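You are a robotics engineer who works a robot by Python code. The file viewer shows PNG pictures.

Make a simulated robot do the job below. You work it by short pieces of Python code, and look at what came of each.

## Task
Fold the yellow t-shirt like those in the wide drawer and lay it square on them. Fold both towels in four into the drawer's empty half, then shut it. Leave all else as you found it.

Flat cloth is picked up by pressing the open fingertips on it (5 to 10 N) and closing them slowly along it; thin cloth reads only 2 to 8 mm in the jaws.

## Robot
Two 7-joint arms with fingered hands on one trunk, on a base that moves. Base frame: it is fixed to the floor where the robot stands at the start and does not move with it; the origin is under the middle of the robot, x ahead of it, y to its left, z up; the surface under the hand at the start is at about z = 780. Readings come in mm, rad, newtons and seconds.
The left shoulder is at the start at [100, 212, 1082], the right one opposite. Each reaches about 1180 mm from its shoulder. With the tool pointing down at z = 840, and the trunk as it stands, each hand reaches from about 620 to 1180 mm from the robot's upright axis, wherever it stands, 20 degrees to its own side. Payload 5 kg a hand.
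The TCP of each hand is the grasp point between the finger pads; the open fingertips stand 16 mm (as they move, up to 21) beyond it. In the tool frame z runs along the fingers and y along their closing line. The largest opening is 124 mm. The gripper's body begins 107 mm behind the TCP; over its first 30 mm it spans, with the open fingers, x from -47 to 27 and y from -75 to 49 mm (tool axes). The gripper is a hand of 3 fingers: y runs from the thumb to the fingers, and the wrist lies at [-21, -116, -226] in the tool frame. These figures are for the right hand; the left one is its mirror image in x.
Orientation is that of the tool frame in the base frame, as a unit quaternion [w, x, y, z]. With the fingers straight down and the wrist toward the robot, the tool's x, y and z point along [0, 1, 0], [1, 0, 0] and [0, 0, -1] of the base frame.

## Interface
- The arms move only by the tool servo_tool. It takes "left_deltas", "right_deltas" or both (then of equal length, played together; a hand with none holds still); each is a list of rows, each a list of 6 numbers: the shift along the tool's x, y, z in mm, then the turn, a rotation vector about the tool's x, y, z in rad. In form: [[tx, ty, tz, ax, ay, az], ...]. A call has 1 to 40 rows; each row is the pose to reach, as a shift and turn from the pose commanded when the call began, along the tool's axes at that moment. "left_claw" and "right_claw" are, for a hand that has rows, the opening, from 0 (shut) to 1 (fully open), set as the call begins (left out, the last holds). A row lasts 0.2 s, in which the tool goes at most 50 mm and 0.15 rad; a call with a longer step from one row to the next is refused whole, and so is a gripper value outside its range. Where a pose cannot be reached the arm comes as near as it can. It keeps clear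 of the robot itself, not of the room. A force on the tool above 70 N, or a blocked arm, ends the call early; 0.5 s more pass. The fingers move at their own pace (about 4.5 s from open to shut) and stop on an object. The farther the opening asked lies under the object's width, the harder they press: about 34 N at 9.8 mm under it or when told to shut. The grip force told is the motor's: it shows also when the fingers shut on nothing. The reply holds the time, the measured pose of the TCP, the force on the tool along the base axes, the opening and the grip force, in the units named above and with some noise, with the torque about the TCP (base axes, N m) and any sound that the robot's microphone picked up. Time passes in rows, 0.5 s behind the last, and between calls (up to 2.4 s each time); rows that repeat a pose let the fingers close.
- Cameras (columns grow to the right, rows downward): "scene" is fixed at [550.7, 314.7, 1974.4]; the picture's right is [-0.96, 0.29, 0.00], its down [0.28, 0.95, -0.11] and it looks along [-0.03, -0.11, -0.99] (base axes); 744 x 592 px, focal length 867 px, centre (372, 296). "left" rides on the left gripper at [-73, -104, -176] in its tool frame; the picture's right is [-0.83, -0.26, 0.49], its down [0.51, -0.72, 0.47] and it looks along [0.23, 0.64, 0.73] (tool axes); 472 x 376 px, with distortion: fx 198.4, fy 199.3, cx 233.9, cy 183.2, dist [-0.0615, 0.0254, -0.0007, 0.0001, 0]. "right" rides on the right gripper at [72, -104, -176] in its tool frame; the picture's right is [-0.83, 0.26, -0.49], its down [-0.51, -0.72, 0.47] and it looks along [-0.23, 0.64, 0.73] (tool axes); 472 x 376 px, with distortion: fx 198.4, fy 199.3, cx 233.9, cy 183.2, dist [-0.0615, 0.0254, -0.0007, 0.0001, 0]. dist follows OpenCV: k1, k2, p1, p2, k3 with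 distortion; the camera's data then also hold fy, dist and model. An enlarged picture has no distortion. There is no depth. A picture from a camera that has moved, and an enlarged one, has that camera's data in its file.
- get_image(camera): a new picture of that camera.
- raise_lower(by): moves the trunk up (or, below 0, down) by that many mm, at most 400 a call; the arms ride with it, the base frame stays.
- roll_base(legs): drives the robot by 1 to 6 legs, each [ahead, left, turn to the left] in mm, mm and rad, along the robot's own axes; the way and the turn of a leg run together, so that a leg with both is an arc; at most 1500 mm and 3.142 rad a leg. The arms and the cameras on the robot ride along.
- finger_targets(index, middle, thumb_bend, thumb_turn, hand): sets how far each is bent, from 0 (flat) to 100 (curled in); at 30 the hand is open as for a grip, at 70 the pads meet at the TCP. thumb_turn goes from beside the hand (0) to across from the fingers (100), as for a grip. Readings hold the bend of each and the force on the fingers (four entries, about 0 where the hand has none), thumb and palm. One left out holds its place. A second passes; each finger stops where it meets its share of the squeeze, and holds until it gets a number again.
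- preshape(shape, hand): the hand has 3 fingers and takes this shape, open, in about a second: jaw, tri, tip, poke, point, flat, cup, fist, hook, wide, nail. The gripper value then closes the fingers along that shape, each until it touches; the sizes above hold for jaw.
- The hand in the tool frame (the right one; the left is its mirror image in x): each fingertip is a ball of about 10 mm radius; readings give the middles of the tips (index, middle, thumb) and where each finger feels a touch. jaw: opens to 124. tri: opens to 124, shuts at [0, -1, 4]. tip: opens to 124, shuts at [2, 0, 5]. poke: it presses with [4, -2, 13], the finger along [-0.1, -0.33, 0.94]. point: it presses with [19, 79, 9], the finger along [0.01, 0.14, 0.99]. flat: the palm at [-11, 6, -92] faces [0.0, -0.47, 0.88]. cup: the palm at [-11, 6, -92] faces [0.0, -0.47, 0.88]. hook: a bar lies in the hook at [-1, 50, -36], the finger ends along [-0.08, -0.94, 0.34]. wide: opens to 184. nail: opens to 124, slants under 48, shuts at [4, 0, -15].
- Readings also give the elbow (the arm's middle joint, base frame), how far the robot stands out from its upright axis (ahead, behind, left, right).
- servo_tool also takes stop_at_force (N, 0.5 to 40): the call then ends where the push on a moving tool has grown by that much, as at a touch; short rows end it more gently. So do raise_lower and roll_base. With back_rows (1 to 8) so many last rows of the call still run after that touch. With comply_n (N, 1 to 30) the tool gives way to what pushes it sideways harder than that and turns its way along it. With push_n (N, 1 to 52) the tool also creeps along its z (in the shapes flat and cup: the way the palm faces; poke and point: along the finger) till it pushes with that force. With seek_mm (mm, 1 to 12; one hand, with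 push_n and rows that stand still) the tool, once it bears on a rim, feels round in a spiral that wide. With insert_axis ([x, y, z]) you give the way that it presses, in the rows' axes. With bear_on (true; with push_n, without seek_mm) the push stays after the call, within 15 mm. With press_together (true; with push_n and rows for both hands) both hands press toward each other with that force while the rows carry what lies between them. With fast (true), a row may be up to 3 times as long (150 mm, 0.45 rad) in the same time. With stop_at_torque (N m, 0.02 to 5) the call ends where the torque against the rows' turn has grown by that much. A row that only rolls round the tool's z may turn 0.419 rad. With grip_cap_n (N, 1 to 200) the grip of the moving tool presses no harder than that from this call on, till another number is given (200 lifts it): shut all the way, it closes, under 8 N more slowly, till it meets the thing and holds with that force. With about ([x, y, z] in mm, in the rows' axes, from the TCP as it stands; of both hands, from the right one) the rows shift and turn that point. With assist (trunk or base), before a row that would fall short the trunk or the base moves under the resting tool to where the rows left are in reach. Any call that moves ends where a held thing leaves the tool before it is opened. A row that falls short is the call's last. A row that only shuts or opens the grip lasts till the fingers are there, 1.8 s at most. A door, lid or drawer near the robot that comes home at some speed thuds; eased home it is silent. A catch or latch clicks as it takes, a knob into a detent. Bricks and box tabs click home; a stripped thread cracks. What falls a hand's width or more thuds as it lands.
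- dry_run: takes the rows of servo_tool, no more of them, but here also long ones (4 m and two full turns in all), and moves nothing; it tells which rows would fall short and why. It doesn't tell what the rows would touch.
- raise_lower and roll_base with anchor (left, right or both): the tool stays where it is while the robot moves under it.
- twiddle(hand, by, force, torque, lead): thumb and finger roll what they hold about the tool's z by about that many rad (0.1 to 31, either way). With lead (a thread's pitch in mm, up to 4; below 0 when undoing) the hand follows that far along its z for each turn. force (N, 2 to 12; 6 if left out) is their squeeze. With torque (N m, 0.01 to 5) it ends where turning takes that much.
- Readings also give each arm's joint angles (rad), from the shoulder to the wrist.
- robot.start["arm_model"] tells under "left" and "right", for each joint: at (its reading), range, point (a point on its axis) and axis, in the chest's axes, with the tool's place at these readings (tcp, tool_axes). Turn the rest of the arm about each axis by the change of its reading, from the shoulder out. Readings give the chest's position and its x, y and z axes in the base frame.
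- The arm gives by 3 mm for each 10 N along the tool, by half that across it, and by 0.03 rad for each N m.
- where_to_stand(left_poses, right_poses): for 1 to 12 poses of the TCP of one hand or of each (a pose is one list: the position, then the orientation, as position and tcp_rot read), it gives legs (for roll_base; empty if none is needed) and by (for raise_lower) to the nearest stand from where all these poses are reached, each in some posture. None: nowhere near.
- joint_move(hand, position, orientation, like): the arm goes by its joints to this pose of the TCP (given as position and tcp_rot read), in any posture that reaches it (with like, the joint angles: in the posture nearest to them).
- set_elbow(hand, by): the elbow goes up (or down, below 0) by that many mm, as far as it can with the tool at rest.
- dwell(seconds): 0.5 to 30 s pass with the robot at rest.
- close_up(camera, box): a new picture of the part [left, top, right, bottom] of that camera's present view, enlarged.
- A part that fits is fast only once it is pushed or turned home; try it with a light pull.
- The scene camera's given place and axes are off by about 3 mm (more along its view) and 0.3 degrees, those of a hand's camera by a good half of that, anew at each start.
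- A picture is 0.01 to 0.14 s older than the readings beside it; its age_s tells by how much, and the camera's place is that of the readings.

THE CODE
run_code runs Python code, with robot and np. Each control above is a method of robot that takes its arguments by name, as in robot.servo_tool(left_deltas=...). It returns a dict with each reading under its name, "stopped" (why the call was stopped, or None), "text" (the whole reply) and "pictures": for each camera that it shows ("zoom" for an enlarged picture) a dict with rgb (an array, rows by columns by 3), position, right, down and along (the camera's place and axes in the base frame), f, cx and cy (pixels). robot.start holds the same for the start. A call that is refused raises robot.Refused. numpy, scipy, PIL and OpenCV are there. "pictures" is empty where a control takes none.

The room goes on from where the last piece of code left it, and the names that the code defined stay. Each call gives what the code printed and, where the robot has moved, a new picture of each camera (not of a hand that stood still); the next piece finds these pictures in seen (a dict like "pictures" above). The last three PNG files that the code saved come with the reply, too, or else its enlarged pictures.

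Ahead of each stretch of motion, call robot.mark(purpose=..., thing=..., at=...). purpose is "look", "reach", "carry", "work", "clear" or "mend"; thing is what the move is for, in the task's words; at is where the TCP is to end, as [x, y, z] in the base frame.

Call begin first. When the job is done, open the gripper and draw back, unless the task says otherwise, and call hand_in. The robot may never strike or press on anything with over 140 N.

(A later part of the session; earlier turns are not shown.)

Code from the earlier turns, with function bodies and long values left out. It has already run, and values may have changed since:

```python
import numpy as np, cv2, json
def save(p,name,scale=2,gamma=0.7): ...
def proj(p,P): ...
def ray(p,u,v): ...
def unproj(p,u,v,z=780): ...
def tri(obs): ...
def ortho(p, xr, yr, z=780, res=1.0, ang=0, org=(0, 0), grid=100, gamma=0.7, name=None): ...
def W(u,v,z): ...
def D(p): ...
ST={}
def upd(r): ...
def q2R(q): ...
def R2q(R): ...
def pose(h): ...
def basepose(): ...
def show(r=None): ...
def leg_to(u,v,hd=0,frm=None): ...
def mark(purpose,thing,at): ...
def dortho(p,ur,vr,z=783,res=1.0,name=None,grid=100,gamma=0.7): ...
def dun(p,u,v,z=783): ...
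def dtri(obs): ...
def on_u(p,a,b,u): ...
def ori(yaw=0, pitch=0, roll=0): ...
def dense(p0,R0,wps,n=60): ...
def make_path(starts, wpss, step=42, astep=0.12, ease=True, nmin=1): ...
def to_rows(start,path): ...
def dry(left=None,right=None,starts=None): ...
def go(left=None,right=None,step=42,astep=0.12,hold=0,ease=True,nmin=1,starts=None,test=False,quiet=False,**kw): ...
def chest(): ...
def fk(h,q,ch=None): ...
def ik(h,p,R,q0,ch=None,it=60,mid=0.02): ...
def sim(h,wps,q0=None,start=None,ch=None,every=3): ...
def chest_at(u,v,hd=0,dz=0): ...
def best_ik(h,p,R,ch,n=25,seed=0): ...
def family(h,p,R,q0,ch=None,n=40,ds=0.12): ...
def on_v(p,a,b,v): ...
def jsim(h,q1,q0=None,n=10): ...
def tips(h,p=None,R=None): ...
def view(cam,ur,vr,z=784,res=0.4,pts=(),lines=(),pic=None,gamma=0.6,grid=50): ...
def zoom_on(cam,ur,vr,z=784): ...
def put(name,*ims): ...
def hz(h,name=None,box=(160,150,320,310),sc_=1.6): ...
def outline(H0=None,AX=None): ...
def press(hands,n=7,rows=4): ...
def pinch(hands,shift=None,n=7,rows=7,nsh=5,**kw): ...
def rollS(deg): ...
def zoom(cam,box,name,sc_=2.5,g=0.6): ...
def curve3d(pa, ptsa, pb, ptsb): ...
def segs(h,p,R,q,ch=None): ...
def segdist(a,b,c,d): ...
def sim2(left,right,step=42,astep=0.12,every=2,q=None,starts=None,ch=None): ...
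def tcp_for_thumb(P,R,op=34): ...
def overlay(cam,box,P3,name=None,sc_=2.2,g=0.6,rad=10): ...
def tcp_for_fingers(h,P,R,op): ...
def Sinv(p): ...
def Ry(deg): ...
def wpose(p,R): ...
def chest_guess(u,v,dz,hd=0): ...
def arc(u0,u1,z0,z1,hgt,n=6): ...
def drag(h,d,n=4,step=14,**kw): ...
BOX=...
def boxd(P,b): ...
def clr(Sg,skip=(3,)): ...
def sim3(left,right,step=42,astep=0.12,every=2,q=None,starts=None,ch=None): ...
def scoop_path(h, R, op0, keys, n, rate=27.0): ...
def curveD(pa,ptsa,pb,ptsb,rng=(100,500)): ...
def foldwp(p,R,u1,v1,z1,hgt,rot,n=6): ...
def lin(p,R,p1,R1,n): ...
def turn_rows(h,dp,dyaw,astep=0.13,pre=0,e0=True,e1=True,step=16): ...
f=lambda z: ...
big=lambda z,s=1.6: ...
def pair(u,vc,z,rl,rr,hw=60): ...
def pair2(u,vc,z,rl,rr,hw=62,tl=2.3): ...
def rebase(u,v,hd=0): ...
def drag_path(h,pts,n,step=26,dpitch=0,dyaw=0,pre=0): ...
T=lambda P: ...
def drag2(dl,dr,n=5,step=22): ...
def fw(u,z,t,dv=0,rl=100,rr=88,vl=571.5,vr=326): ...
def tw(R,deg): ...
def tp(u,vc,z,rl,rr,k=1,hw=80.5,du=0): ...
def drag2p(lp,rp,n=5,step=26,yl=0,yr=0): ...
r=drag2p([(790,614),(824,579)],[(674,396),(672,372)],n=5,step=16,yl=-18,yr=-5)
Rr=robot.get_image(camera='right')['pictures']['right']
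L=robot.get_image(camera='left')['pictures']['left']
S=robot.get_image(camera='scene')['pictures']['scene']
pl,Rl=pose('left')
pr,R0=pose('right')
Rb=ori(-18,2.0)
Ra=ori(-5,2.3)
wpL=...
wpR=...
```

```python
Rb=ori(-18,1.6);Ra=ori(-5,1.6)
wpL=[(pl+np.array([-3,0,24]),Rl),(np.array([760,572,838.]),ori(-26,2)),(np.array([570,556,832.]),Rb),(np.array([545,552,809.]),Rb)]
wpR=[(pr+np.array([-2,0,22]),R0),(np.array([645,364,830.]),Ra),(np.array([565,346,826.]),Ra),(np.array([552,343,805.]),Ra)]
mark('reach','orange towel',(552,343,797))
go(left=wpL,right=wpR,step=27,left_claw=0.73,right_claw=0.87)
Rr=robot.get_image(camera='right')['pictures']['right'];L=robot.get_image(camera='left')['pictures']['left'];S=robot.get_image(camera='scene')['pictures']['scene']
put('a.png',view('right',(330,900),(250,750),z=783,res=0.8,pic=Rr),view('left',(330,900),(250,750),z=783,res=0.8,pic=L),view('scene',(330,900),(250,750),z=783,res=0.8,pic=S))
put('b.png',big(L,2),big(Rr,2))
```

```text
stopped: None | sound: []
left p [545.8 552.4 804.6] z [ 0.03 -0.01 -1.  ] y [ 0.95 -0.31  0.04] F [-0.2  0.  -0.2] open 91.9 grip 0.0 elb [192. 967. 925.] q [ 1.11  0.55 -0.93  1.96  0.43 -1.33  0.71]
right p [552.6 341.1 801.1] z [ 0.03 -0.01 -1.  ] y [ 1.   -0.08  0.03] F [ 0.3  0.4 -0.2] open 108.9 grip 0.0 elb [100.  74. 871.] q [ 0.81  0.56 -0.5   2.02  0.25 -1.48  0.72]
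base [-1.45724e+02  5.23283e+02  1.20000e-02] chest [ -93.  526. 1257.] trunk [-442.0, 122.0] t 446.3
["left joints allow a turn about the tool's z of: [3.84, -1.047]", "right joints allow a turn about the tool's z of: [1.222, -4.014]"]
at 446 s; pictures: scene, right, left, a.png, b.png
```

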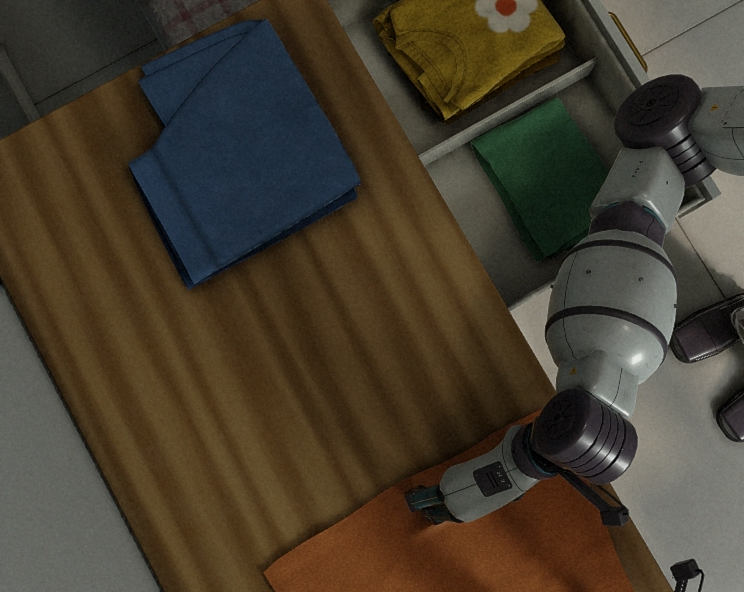

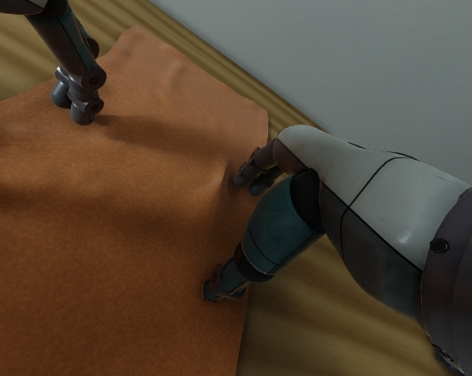

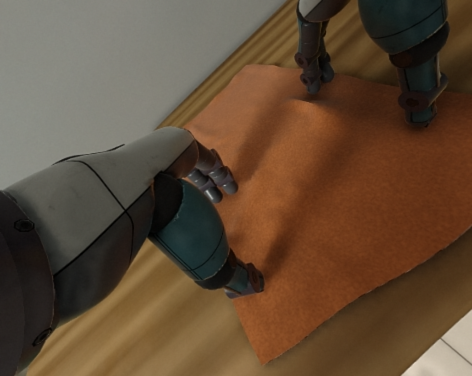

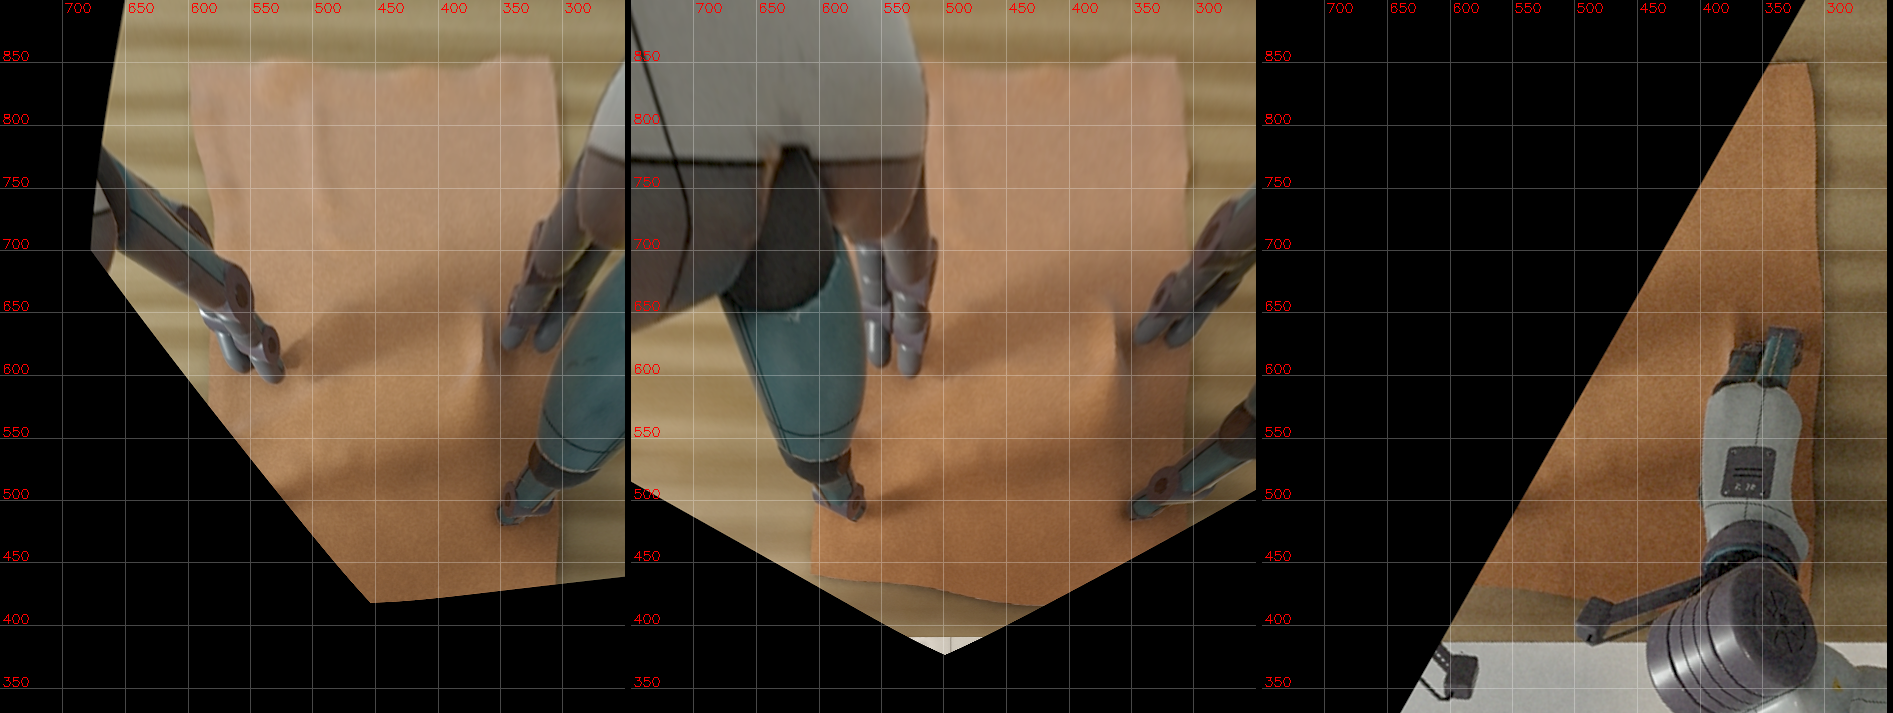

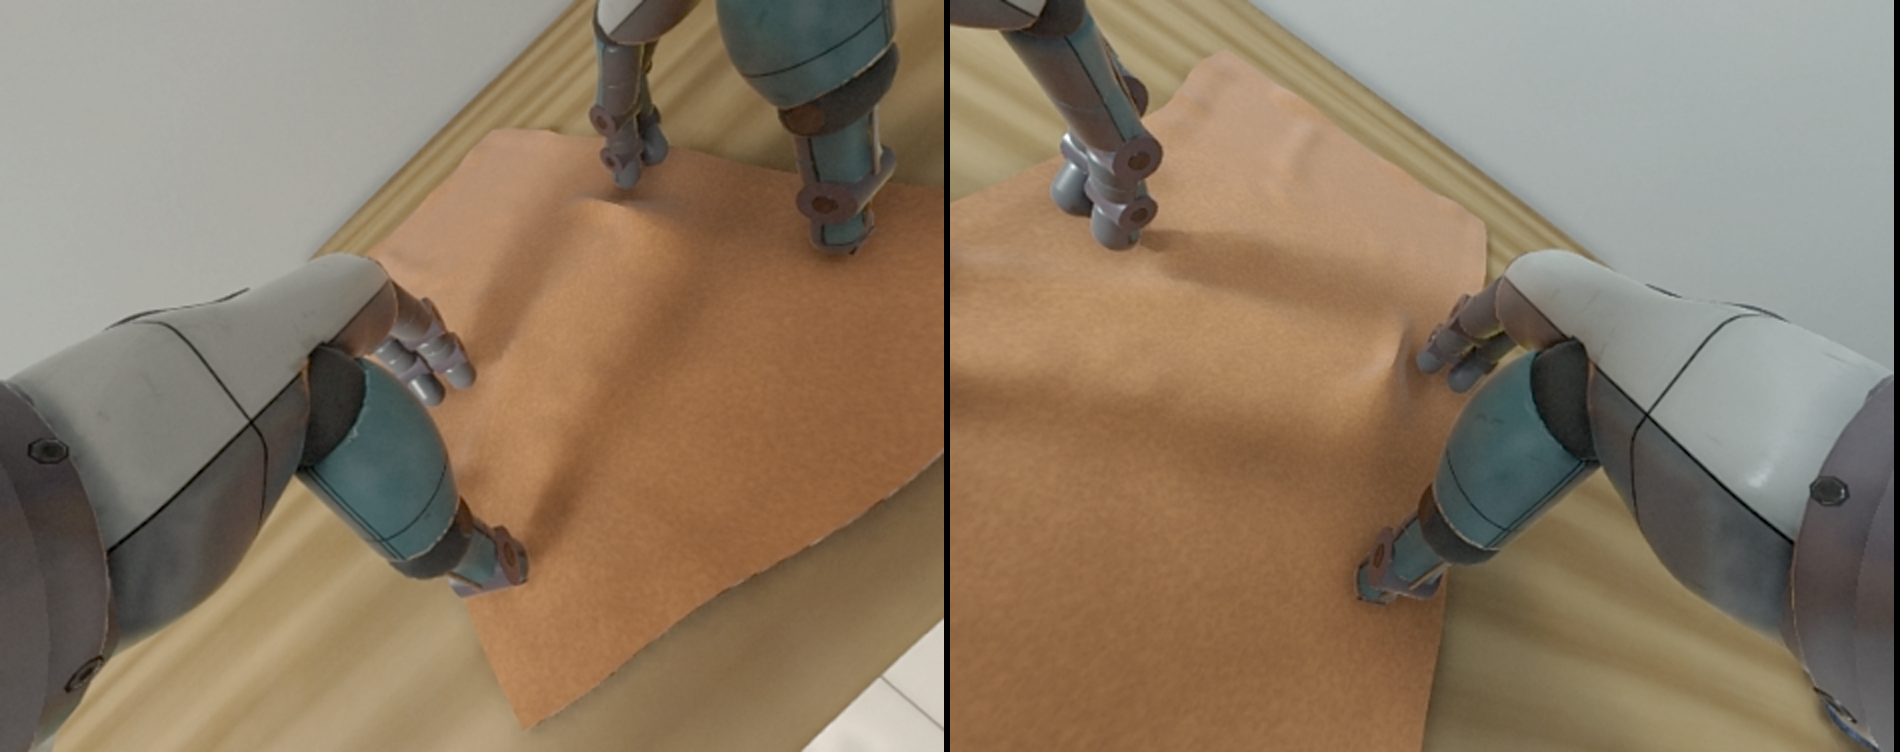

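```python
r=press(['left','right'],5,3); show(r)
mark('work','orange towel',(480,335,796))
r=drag2((-89,1,0),(-72,-7,0),n=5,step=18); show(r)
Rr=robot.get_image(camera='right')['pictures']['right'];L=robot.get_image(camera='left')['pictures']['left'];S=robot.get_image(camera='scene')['pictures']['scene']
put('a.png',view('right',(300,860),(250,700),z=783,res=0.7,pic=Rr),view('left',(300,860),(250,700),z=783,res=0.7,pic=L),view('scene',(300,860),(250,700),z=783,res=0.7,pic=S))
put('b.png',big(L,2),big(Rr,2))
```

```text
stopped: None | sound: []
left p [545.6 552.9 798.6] z [ 0.03 -0.01 -1.  ] y [ 0.95 -0.31  0.03] F [0.2 0.3 1.4] open 91.8 grip 0.1 elb [190. 968. 923.] q [ 1.1   0.55 -0.93  1.95  0.43 -1.32  0.71]
right p [552.8 341.3 796.9] z [ 0.03 -0.01 -1.  ] y [ 1.   -0.08  0.03] F [0.1 0.2 3.8] open 108.8 grip 0.0 elb [101.  75. 870.] q [ 0.81  0.56 -0.5   2.01  0.25 -1.48  0.72]
base [-1.45724e+02  5.23283e+02  1.20000e-02] chest [ -93.  526. 1257.] trunk [-442.0, 122.0] t 447.4
stopped: None | sound: []
left p [457.9 554.  797. ] z [ 0.03 -0.01 -1.  ] y [ 0.95 -0.31  0.03] F [2.1 0.1 7.2] open 89.0 grip 0.0 elb [146. 991. 906.] q [ 0.99  0.61 -0.94  2.15  0.34 -1.4   0.78]
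right p [481.3 335.1 796.4] z [ 0.03 -0.   -1.  ] y [ 1.   -0.08  0.03] F [1.9 1.4 6.2] open 108.5 grip 0.0 elb [ 45.  50. 866.] q [ 0.68  0.62 -0.47  2.18  0.23 -1.51  0.77]
base [-1.45626e+02  5.23260e+02  1.20000e-02] chest [ -93.  526. 1257.] trunk [-442.0, 122.0] t 449.1
at 451 s; pictures: scene, right, left, a.png, b.png
```

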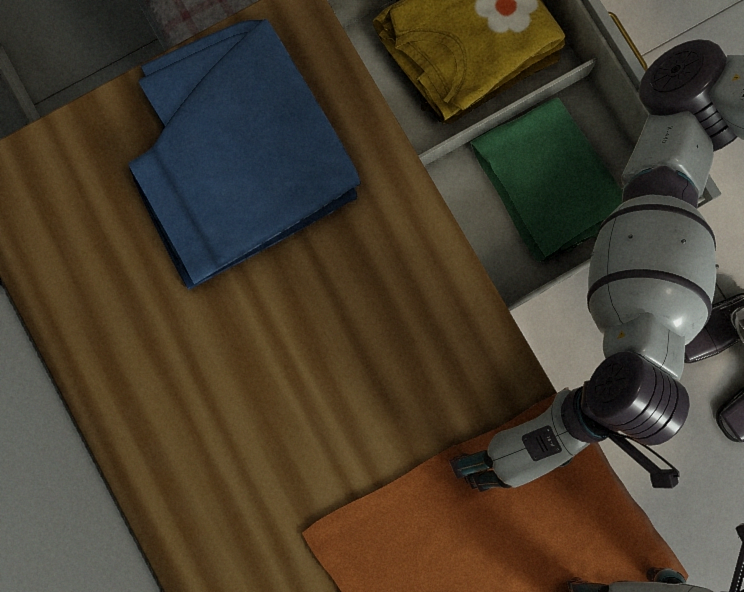

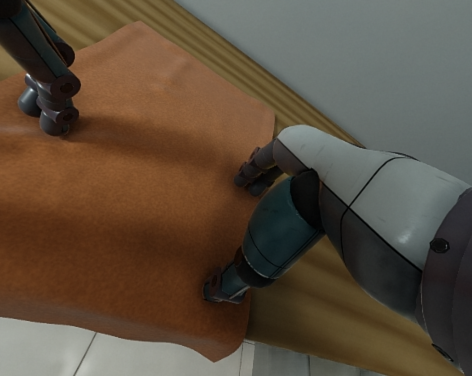

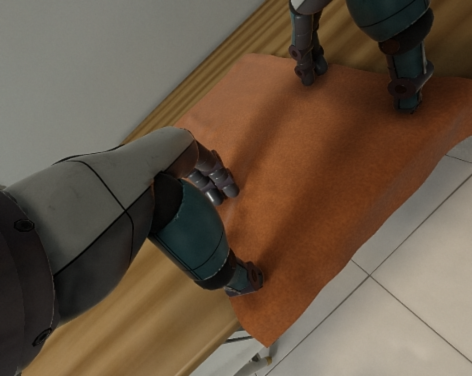

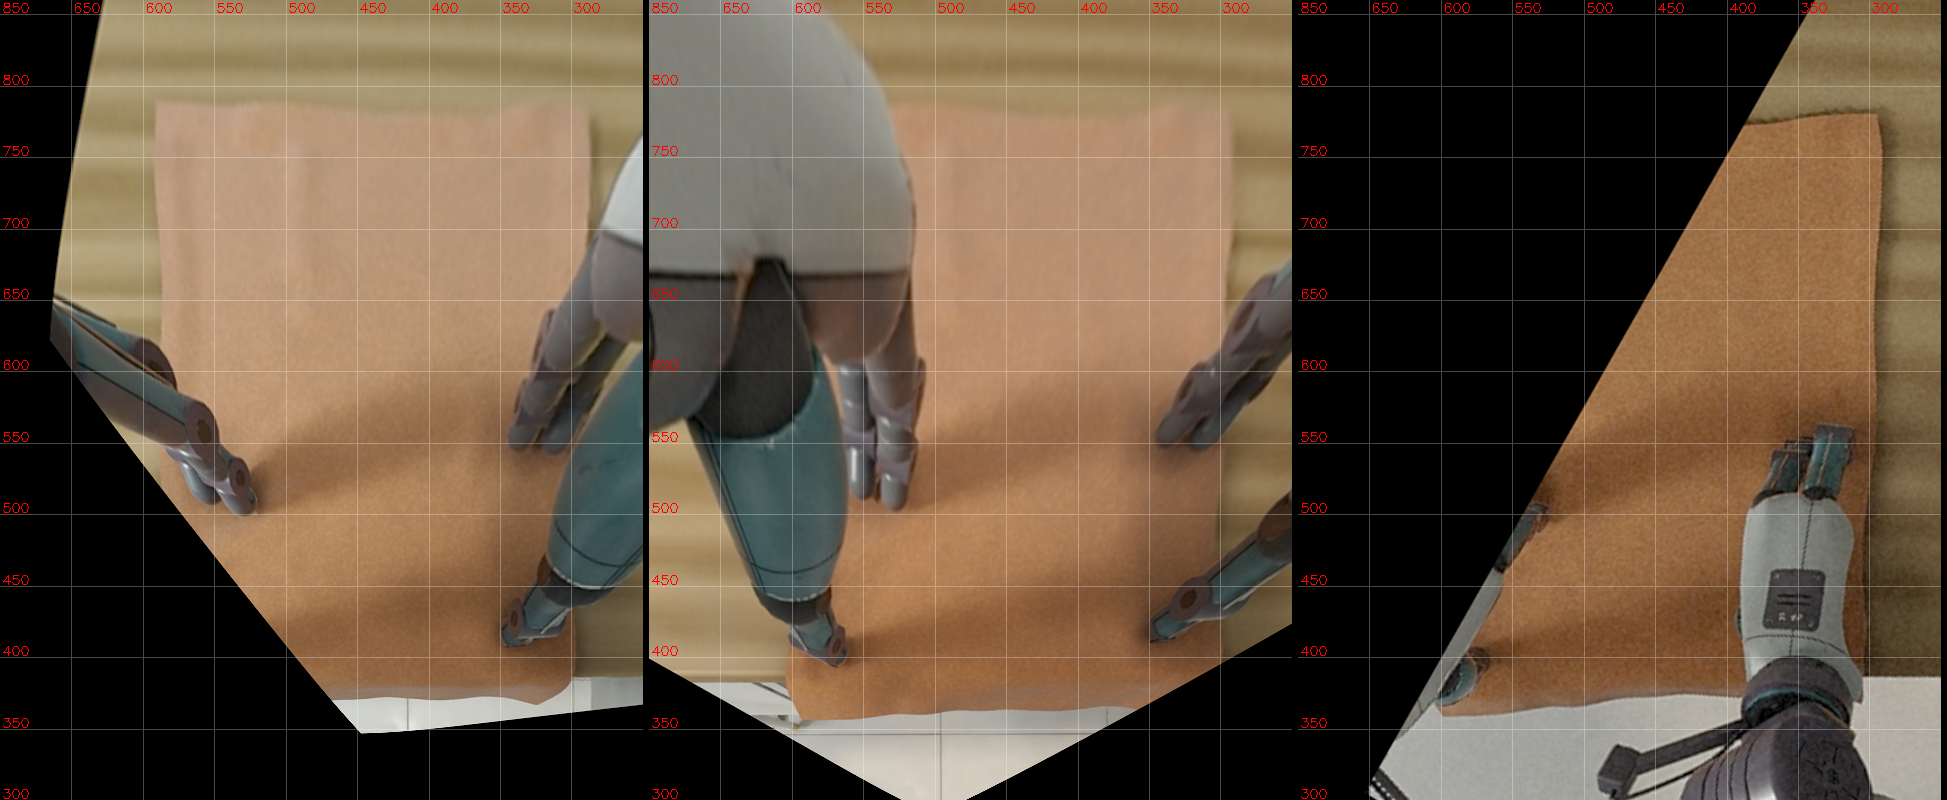

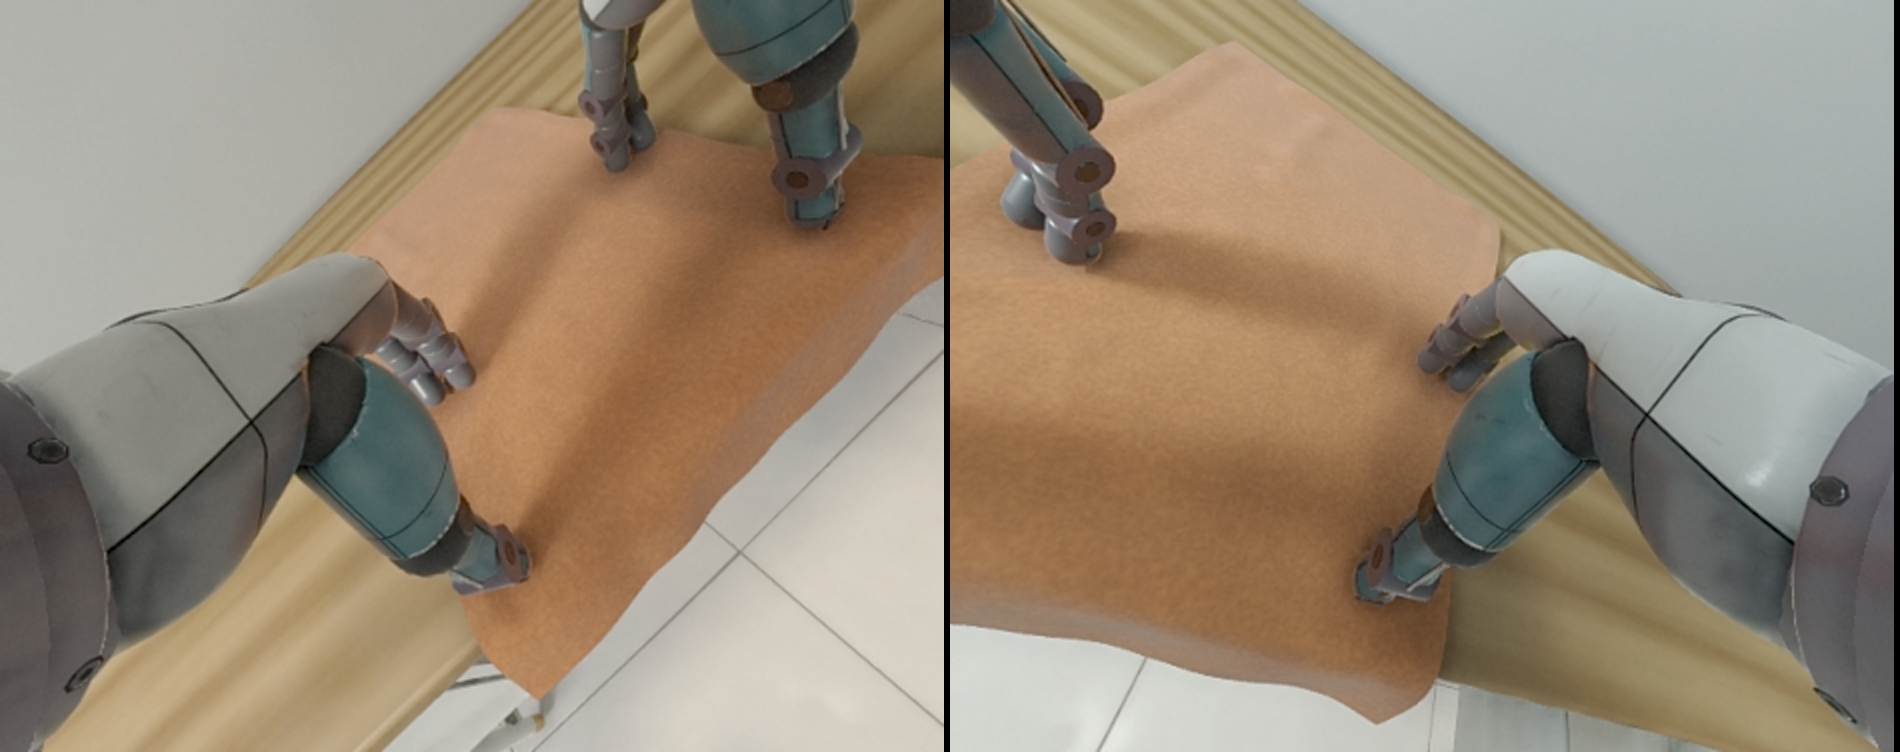

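```python
pl,Rl=pose('left');pr,R0=pose('right')
GL=ori(-18,68);GR=ori(-5,50)
PL=tcp_for_thumb((340,574,721),GL,90);PR=tcp_for_thumb((335,324,729),GR,90);print(PL,PR)
wpL=[(pl+np.array([-4,0,26]),Rl),(np.array([400,562,850.]),ori(-18,28)),(np.array([325,570,825.]),ori(-18,60)),(PL,GL)]
wpR=[(pr+np.array([-4,0,26]),R0),(np.array([415,330,850.]),ori(-5,22)),(np.array([345,324,825.]),ori(-5,45)),(PR,GR)]
q=sim3(wpL,wpR,step=36,every=1)
go(left=wpL,right=wpR,step=36,test=True)
print(BOX)
```

```text
[357.3058216  568.3769977  774.04611564] [368.56974185 321.06302815 773.82685164]
0 gap 70  | l err0 j4:0.33 elb[153 991 912] clr77(2 top) | r err0 j4:0.30 elb[ 54  47 871] clr46(1 front)
1 gap 75  | l err0 j4:0.26 elb[ 137 1004  911] clr94(2 top) | r err0 j4:0.23 elb[ 40  37 874] clr49(1 front)
2 gap 83  | l err0 j4:0.18 elb[ 110 1019  907] clr102(2 top) | r err0 j4:0.16 elb[ 13  25 876] clr52(1 front)
3 gap 90  | l err0 j4:0.13 elb[  76 1033  902] clr105(2 top) | r err0 j4:0.10 elb[-20  14 878] clr63(1 front)
4 gap 97  | l err0 j4:0.09 elb[  38 1043  897] clr105(2 top) | r err0 j4:0.05 elb[-55   7 880] clr80(1 front)
5 gap 104  | l err0 j4:0.08 elb[  -5 1051  891] clr104(2 top) | r err0 j4:0.02 elb[-92   4 883] clr95(1 front)
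6 gap 111  | l err0 j4:0.08 elb[ -54 1054  888] clr107(2 top) | r err0 j4:0.01 elb[-133    4  888] clr104(2 top)
7 gap 117  | l err0 j4:0.12 elb[-103 1050  885] clr112(2 top) | r err0 j4:0.02 elb[-174    9  893] clr104(1 front)
8 gap 121  | l err0 j4:0.17 elb[-144 1040  881] clr115(2 top) | r err0 j4:0.05 elb[-210   20  896] clr95(1 front)
9 gap 124  | l err0 j4:0.27 elb[-159 1028  875] clr105(2 top) | r err0 j4:0.11 elb[-235   37  892] clr77(1 front)
10 gap 124  | l err0 j4:0.41 elb[-139 1020  864] clr73(2 top) | r err0 j4:0.21 elb[-239   56  880] clr48(1 front)
11 gap 124  | l err0 j4:0.47 elb[-124 1017  861] clr60(2 top) | r err0 j4:0.26 elb[-238   64  874] clr36(1 front)
12 rows: every row is in reach
left fingertips at the last pose, as now bent (base frame): [[242.0, 624.0, 814.0], [243.0, 647.0, 816.0], [203.0, 635.0, 719.0]]
right fingertips at the last pose, as now bent (base frame): [[329.0, 410.0, 816.0], [333.0, 386.0, 816.0], [247.0, 389.0, 717.0]]
{'lwall': ((50, 167, 610), (388, 178, 722)), 'front': ((31, -367, 600), (50, 186, 750)), 'top': ((385, -385, 758), (978, 950, 780)), 'rwall': ((50, -372, 610), (388, -355, 722)), 'div': ((55, -99, 610), (388, -91, 673))}
at 451 s; pictures: scene
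```

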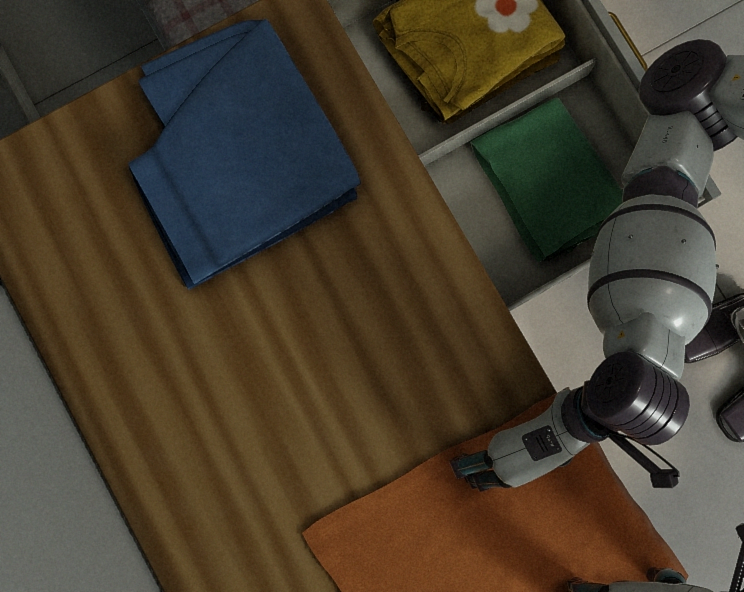

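```python
wpL=[(pl+np.array([-4,0,26]),Rl),(np.array([408,562,852.]),ori(-18,28)),(np.array([338,569,826.]),ori(-18,60)),(PL,GL)]
wpR=[(pr+np.array([-4,0,26]),R0),(np.array([428,330,852.]),ori(-5,22)),(np.array([358,323,826.]),ori(-5,45)),(PR,GR)]
mark('reach','orange towel',tuple(PR))
go(left=wpL,right=wpR,step=34,left_claw=0.73,right_claw=0.73)
print(clr(segs('right',*pose('right'),np.array(ST['right_joint angles']))[3]))
Rr=robot.get_image(camera='right')['pictures']['right'];L=robot.get_image(camera='left')['pictures']['left'];S=robot.get_image(camera='scene')['pictures']['scene']
put('b.png',big(L,2),big(Rr,2))
put('a.png',hz('left',box=(150,130,350,330),sc_=2),hz('right',box=(122,130,322,330),sc_=2))
print(tips('left'),tips('right'))
```

```text
stopped: None | sound: []
left p [356.8 568.5 771.2] z [ 0.88 -0.29 -0.37] y [ 0.35 -0.12  0.93] F [-0.6  0.1 -0.3] open 89.8 grip 0.0 elb [-111. 1024.  865.] q [ 0.33  0.7  -0.94  2.04 -1.87 -0.83  2.12]
right p [368.3 321.  770. ] z [ 0.77 -0.07 -0.63] y [ 0.63 -0.06  0.77] F [-0.   0.3  0.1] open 88.3 grip 0.1 elb [-232.   60.  875.] q [-0.03  0.59 -0.41  2.24 -1.29 -0.75  1.58]
base [-1.45724e+02  5.23283e+02  1.20000e-02] chest [ -93.  526. 1257.] trunk [-442.0, 122.0] t 453.7
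["left joints allow a turn about the tool's z of: [2.793, -2.094]", "right joints allow a turn about the tool's z of: [1.047, -4.712]"]
(np.float64(32.145628912330096), 1, 'front')
[[377.91267654 553.55874682 820.65652983]
 [383.11530597 574.47603644 820.10913436]
 [340.08922679 573.81098503 716.92994936]] [[407.9855266  326.4025261  809.88519232]
 [406.2508491  301.85824595 810.24464422]
 [334.92106288 323.95008201 725.04281105]]
at 454 s; pictures: scene, right, left, b.png, a.png
```

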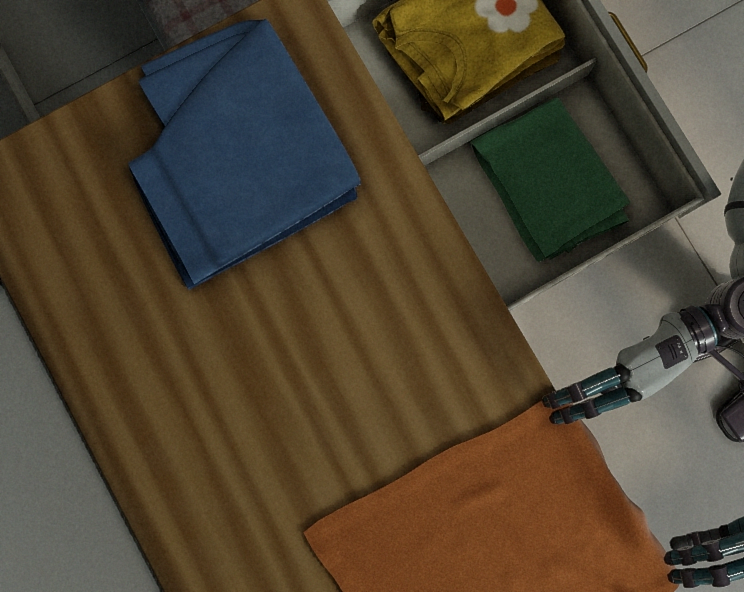

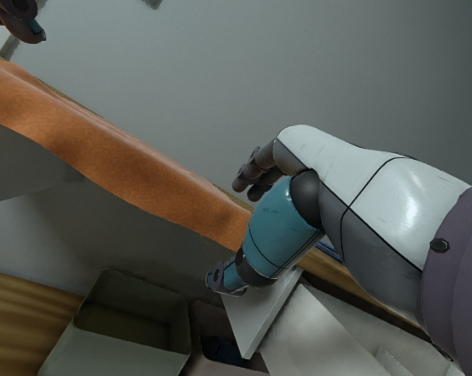

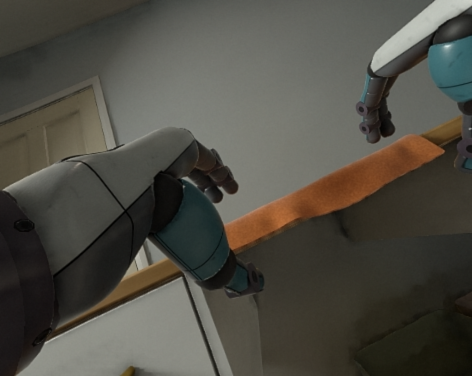

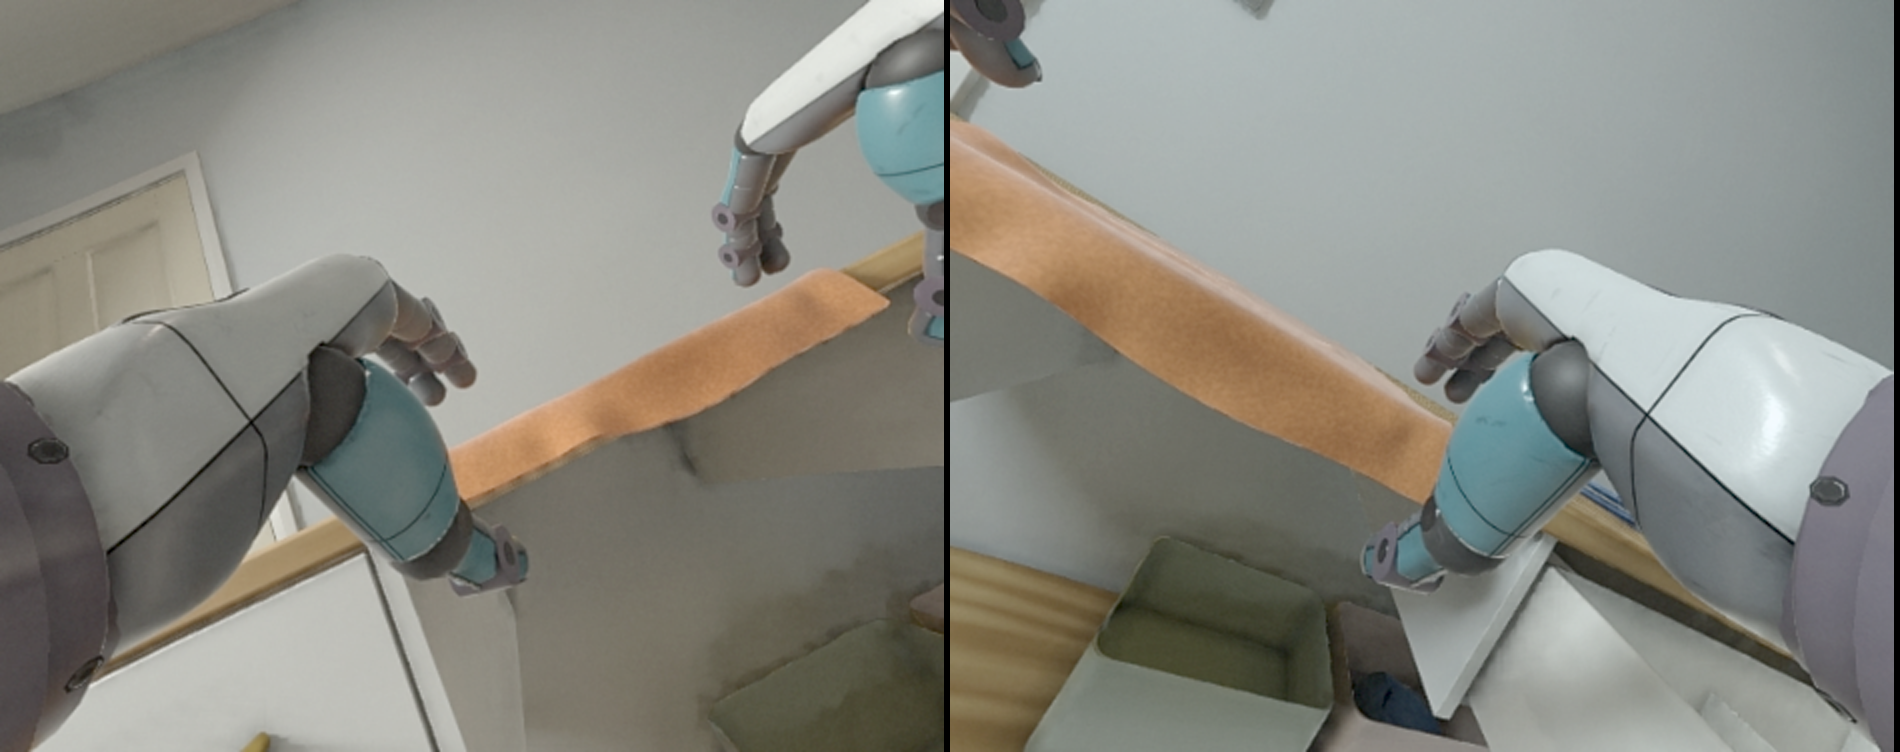

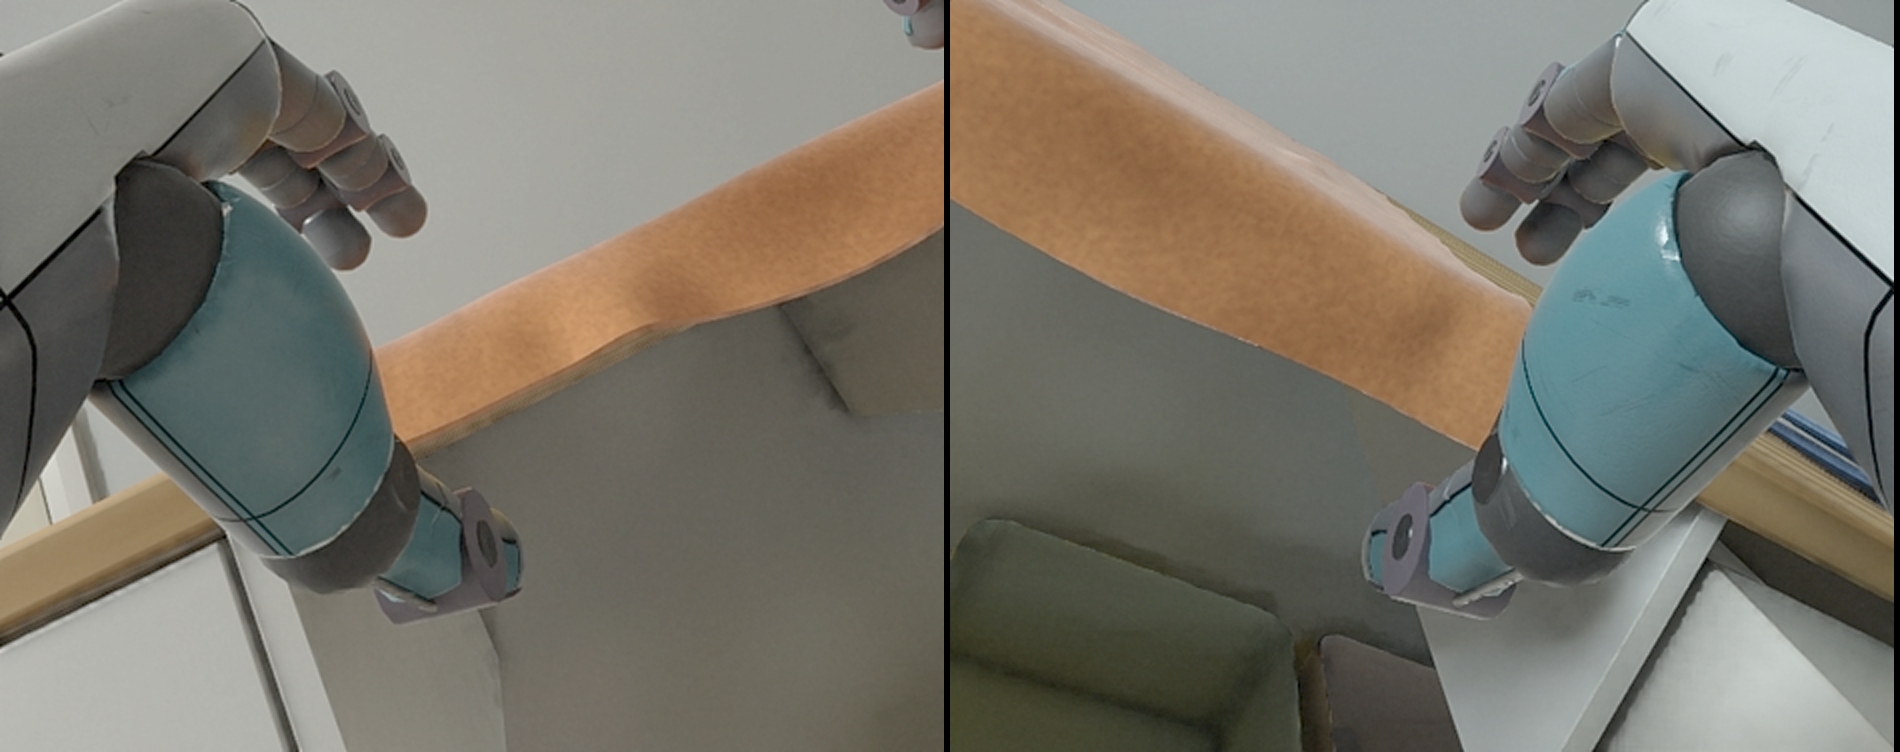

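```python
for uu in (360,370,380):
    print(uu,'L',[on_u(L,a,b,uu).round(0) for a,b in [(235,249),(290,220),(350,203),(444,151)]])
    print(uu,'R',[on_u(Rr,a,b,uu).round(0) for a,b in [(238,250),(190,228),(100,185),(0,128)]])
print('table edge L',[on_u(L,a,b,386).round(0) for a,b in [(100,290),(100,312),(460,116),(460,133)]])
put('a.png',view('scene',(320,480),(260,620),z=765,res=0.3))
```

```text
360 L [array([360., 577., 748.]), array([360., 510., 749.]), array([360., 443., 736.]), array([360., 313., 739.])]
360 R [array([360., 308., 750.]), array([360., 365., 749.]), array([360., 451., 747.]), array([360., 525., 752.])]
370 L [array([370., 577., 749.]), array([370., 508., 750.]), array([370., 438., 736.]), array([370., 301., 739.])]
370 R [array([370., 302., 747.]), array([370., 362., 746.]), array([370., 453., 744.]), array([370., 531., 750.])]
380 L [array([380., 578., 749.]), array([380., 506., 750.]), array([380., 432., 736.]), array([380., 290., 739.])]
380 R [array([380., 296., 744.]), array([380., 360., 743.]), array([380., 455., 741.]), array([380., 537., 747.])]
table edge L [array([386., 746., 775.]), array([386., 752., 752.]), array([386., 229., 770.]), array([386., 248., 750.])]
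at 454 s; pictures: a.png
```

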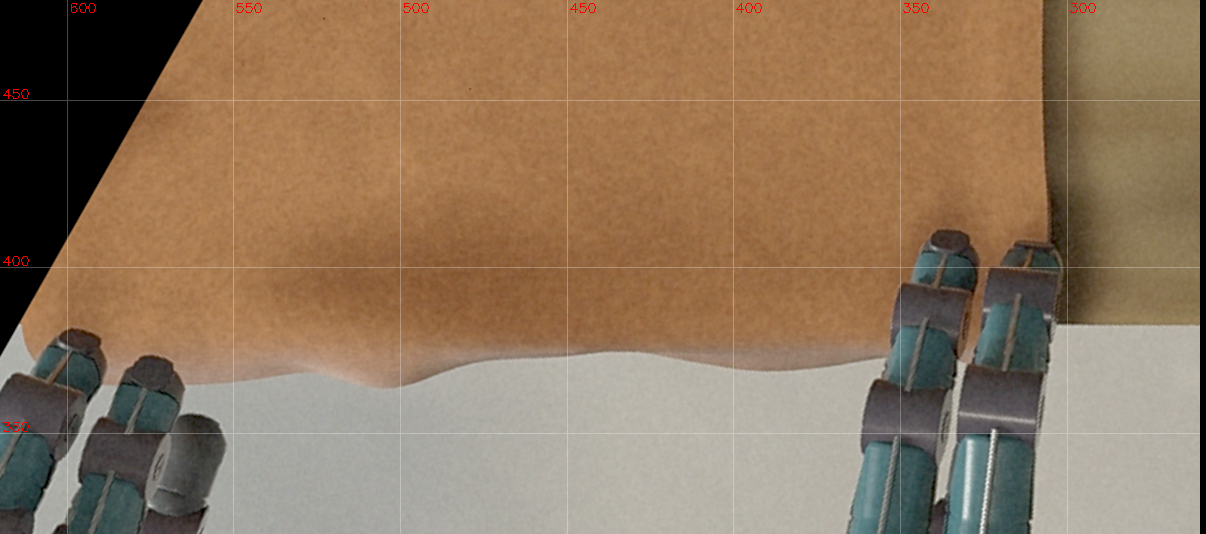

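```python
kL=[(0,(340,574,717)),(3,(386,575,722)),(5,(385,575,732)),(7,(368,575,741)),(9,(363,575,758)),(12,(366,575,777)),(15,(370,575,783))]
kR=[(0,(335,324,725)),(3,(381,325,726)),(5,(379,325,740)),(7,(363,325,751)),(9,(357,325,768)),(12,(361,325,784)),(15,(365,325,788))]
pL=scoop_path('left',GL,90,kL,19); pR=scoop_path('right',GR,89,kR,19)
mark('reach','orange towel',tuple(pR[-1][0]))
r=upd(robot.servo_tool(left_deltas=to_rows(pose('left'),pL),right_deltas=to_rows(pose('right'),pR),left_claw=0,right_claw=0)); show(r)
Rr=robot.get_image(camera='right')['pictures']['right'];L=robot.get_image(camera='left')['pictures']['left'];S=robot.get_image(camera='scene')['pictures']['scene']
put('b.png',big(L,2),big(Rr,2))
put('a.png',hz('left',box=(150,130,350,330),sc_=2),hz('right',box=(122,130,322,330),sc_=2))
put('c.png',view('scene',(300,820),(250,650),z=783,res=0.5))
```

```text
stopped: None | sound: []
left p [372.6 574.1 795.7] z [ 0.88 -0.28 -0.38] y [ 0.36 -0.12  0.93] F [-0.5  0.2 -0.2] open 0.0 grip 34.0 elb [-106. 1029.  867.] q [ 0.34  0.71 -0.9   2.09 -1.79 -0.78  2.05]
right p [370.2 324.1 799.6] z [ 0.76 -0.07 -0.64] y [ 0.64 -0.05  0.76] F [0.  0.1 0.2] open 0.0 grip 33.9 elb [-225.   50.  878.] q [-0.02  0.61 -0.41  2.31 -1.18 -0.78  1.47]
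base [-1.45724e+02  5.23283e+02  1.20000e-02] chest [ -93.  526. 1257.] trunk [-442.0, 122.0] t 457.6
at 458 s; pictures: scene, right, left, b.png, a.png, c.png
```

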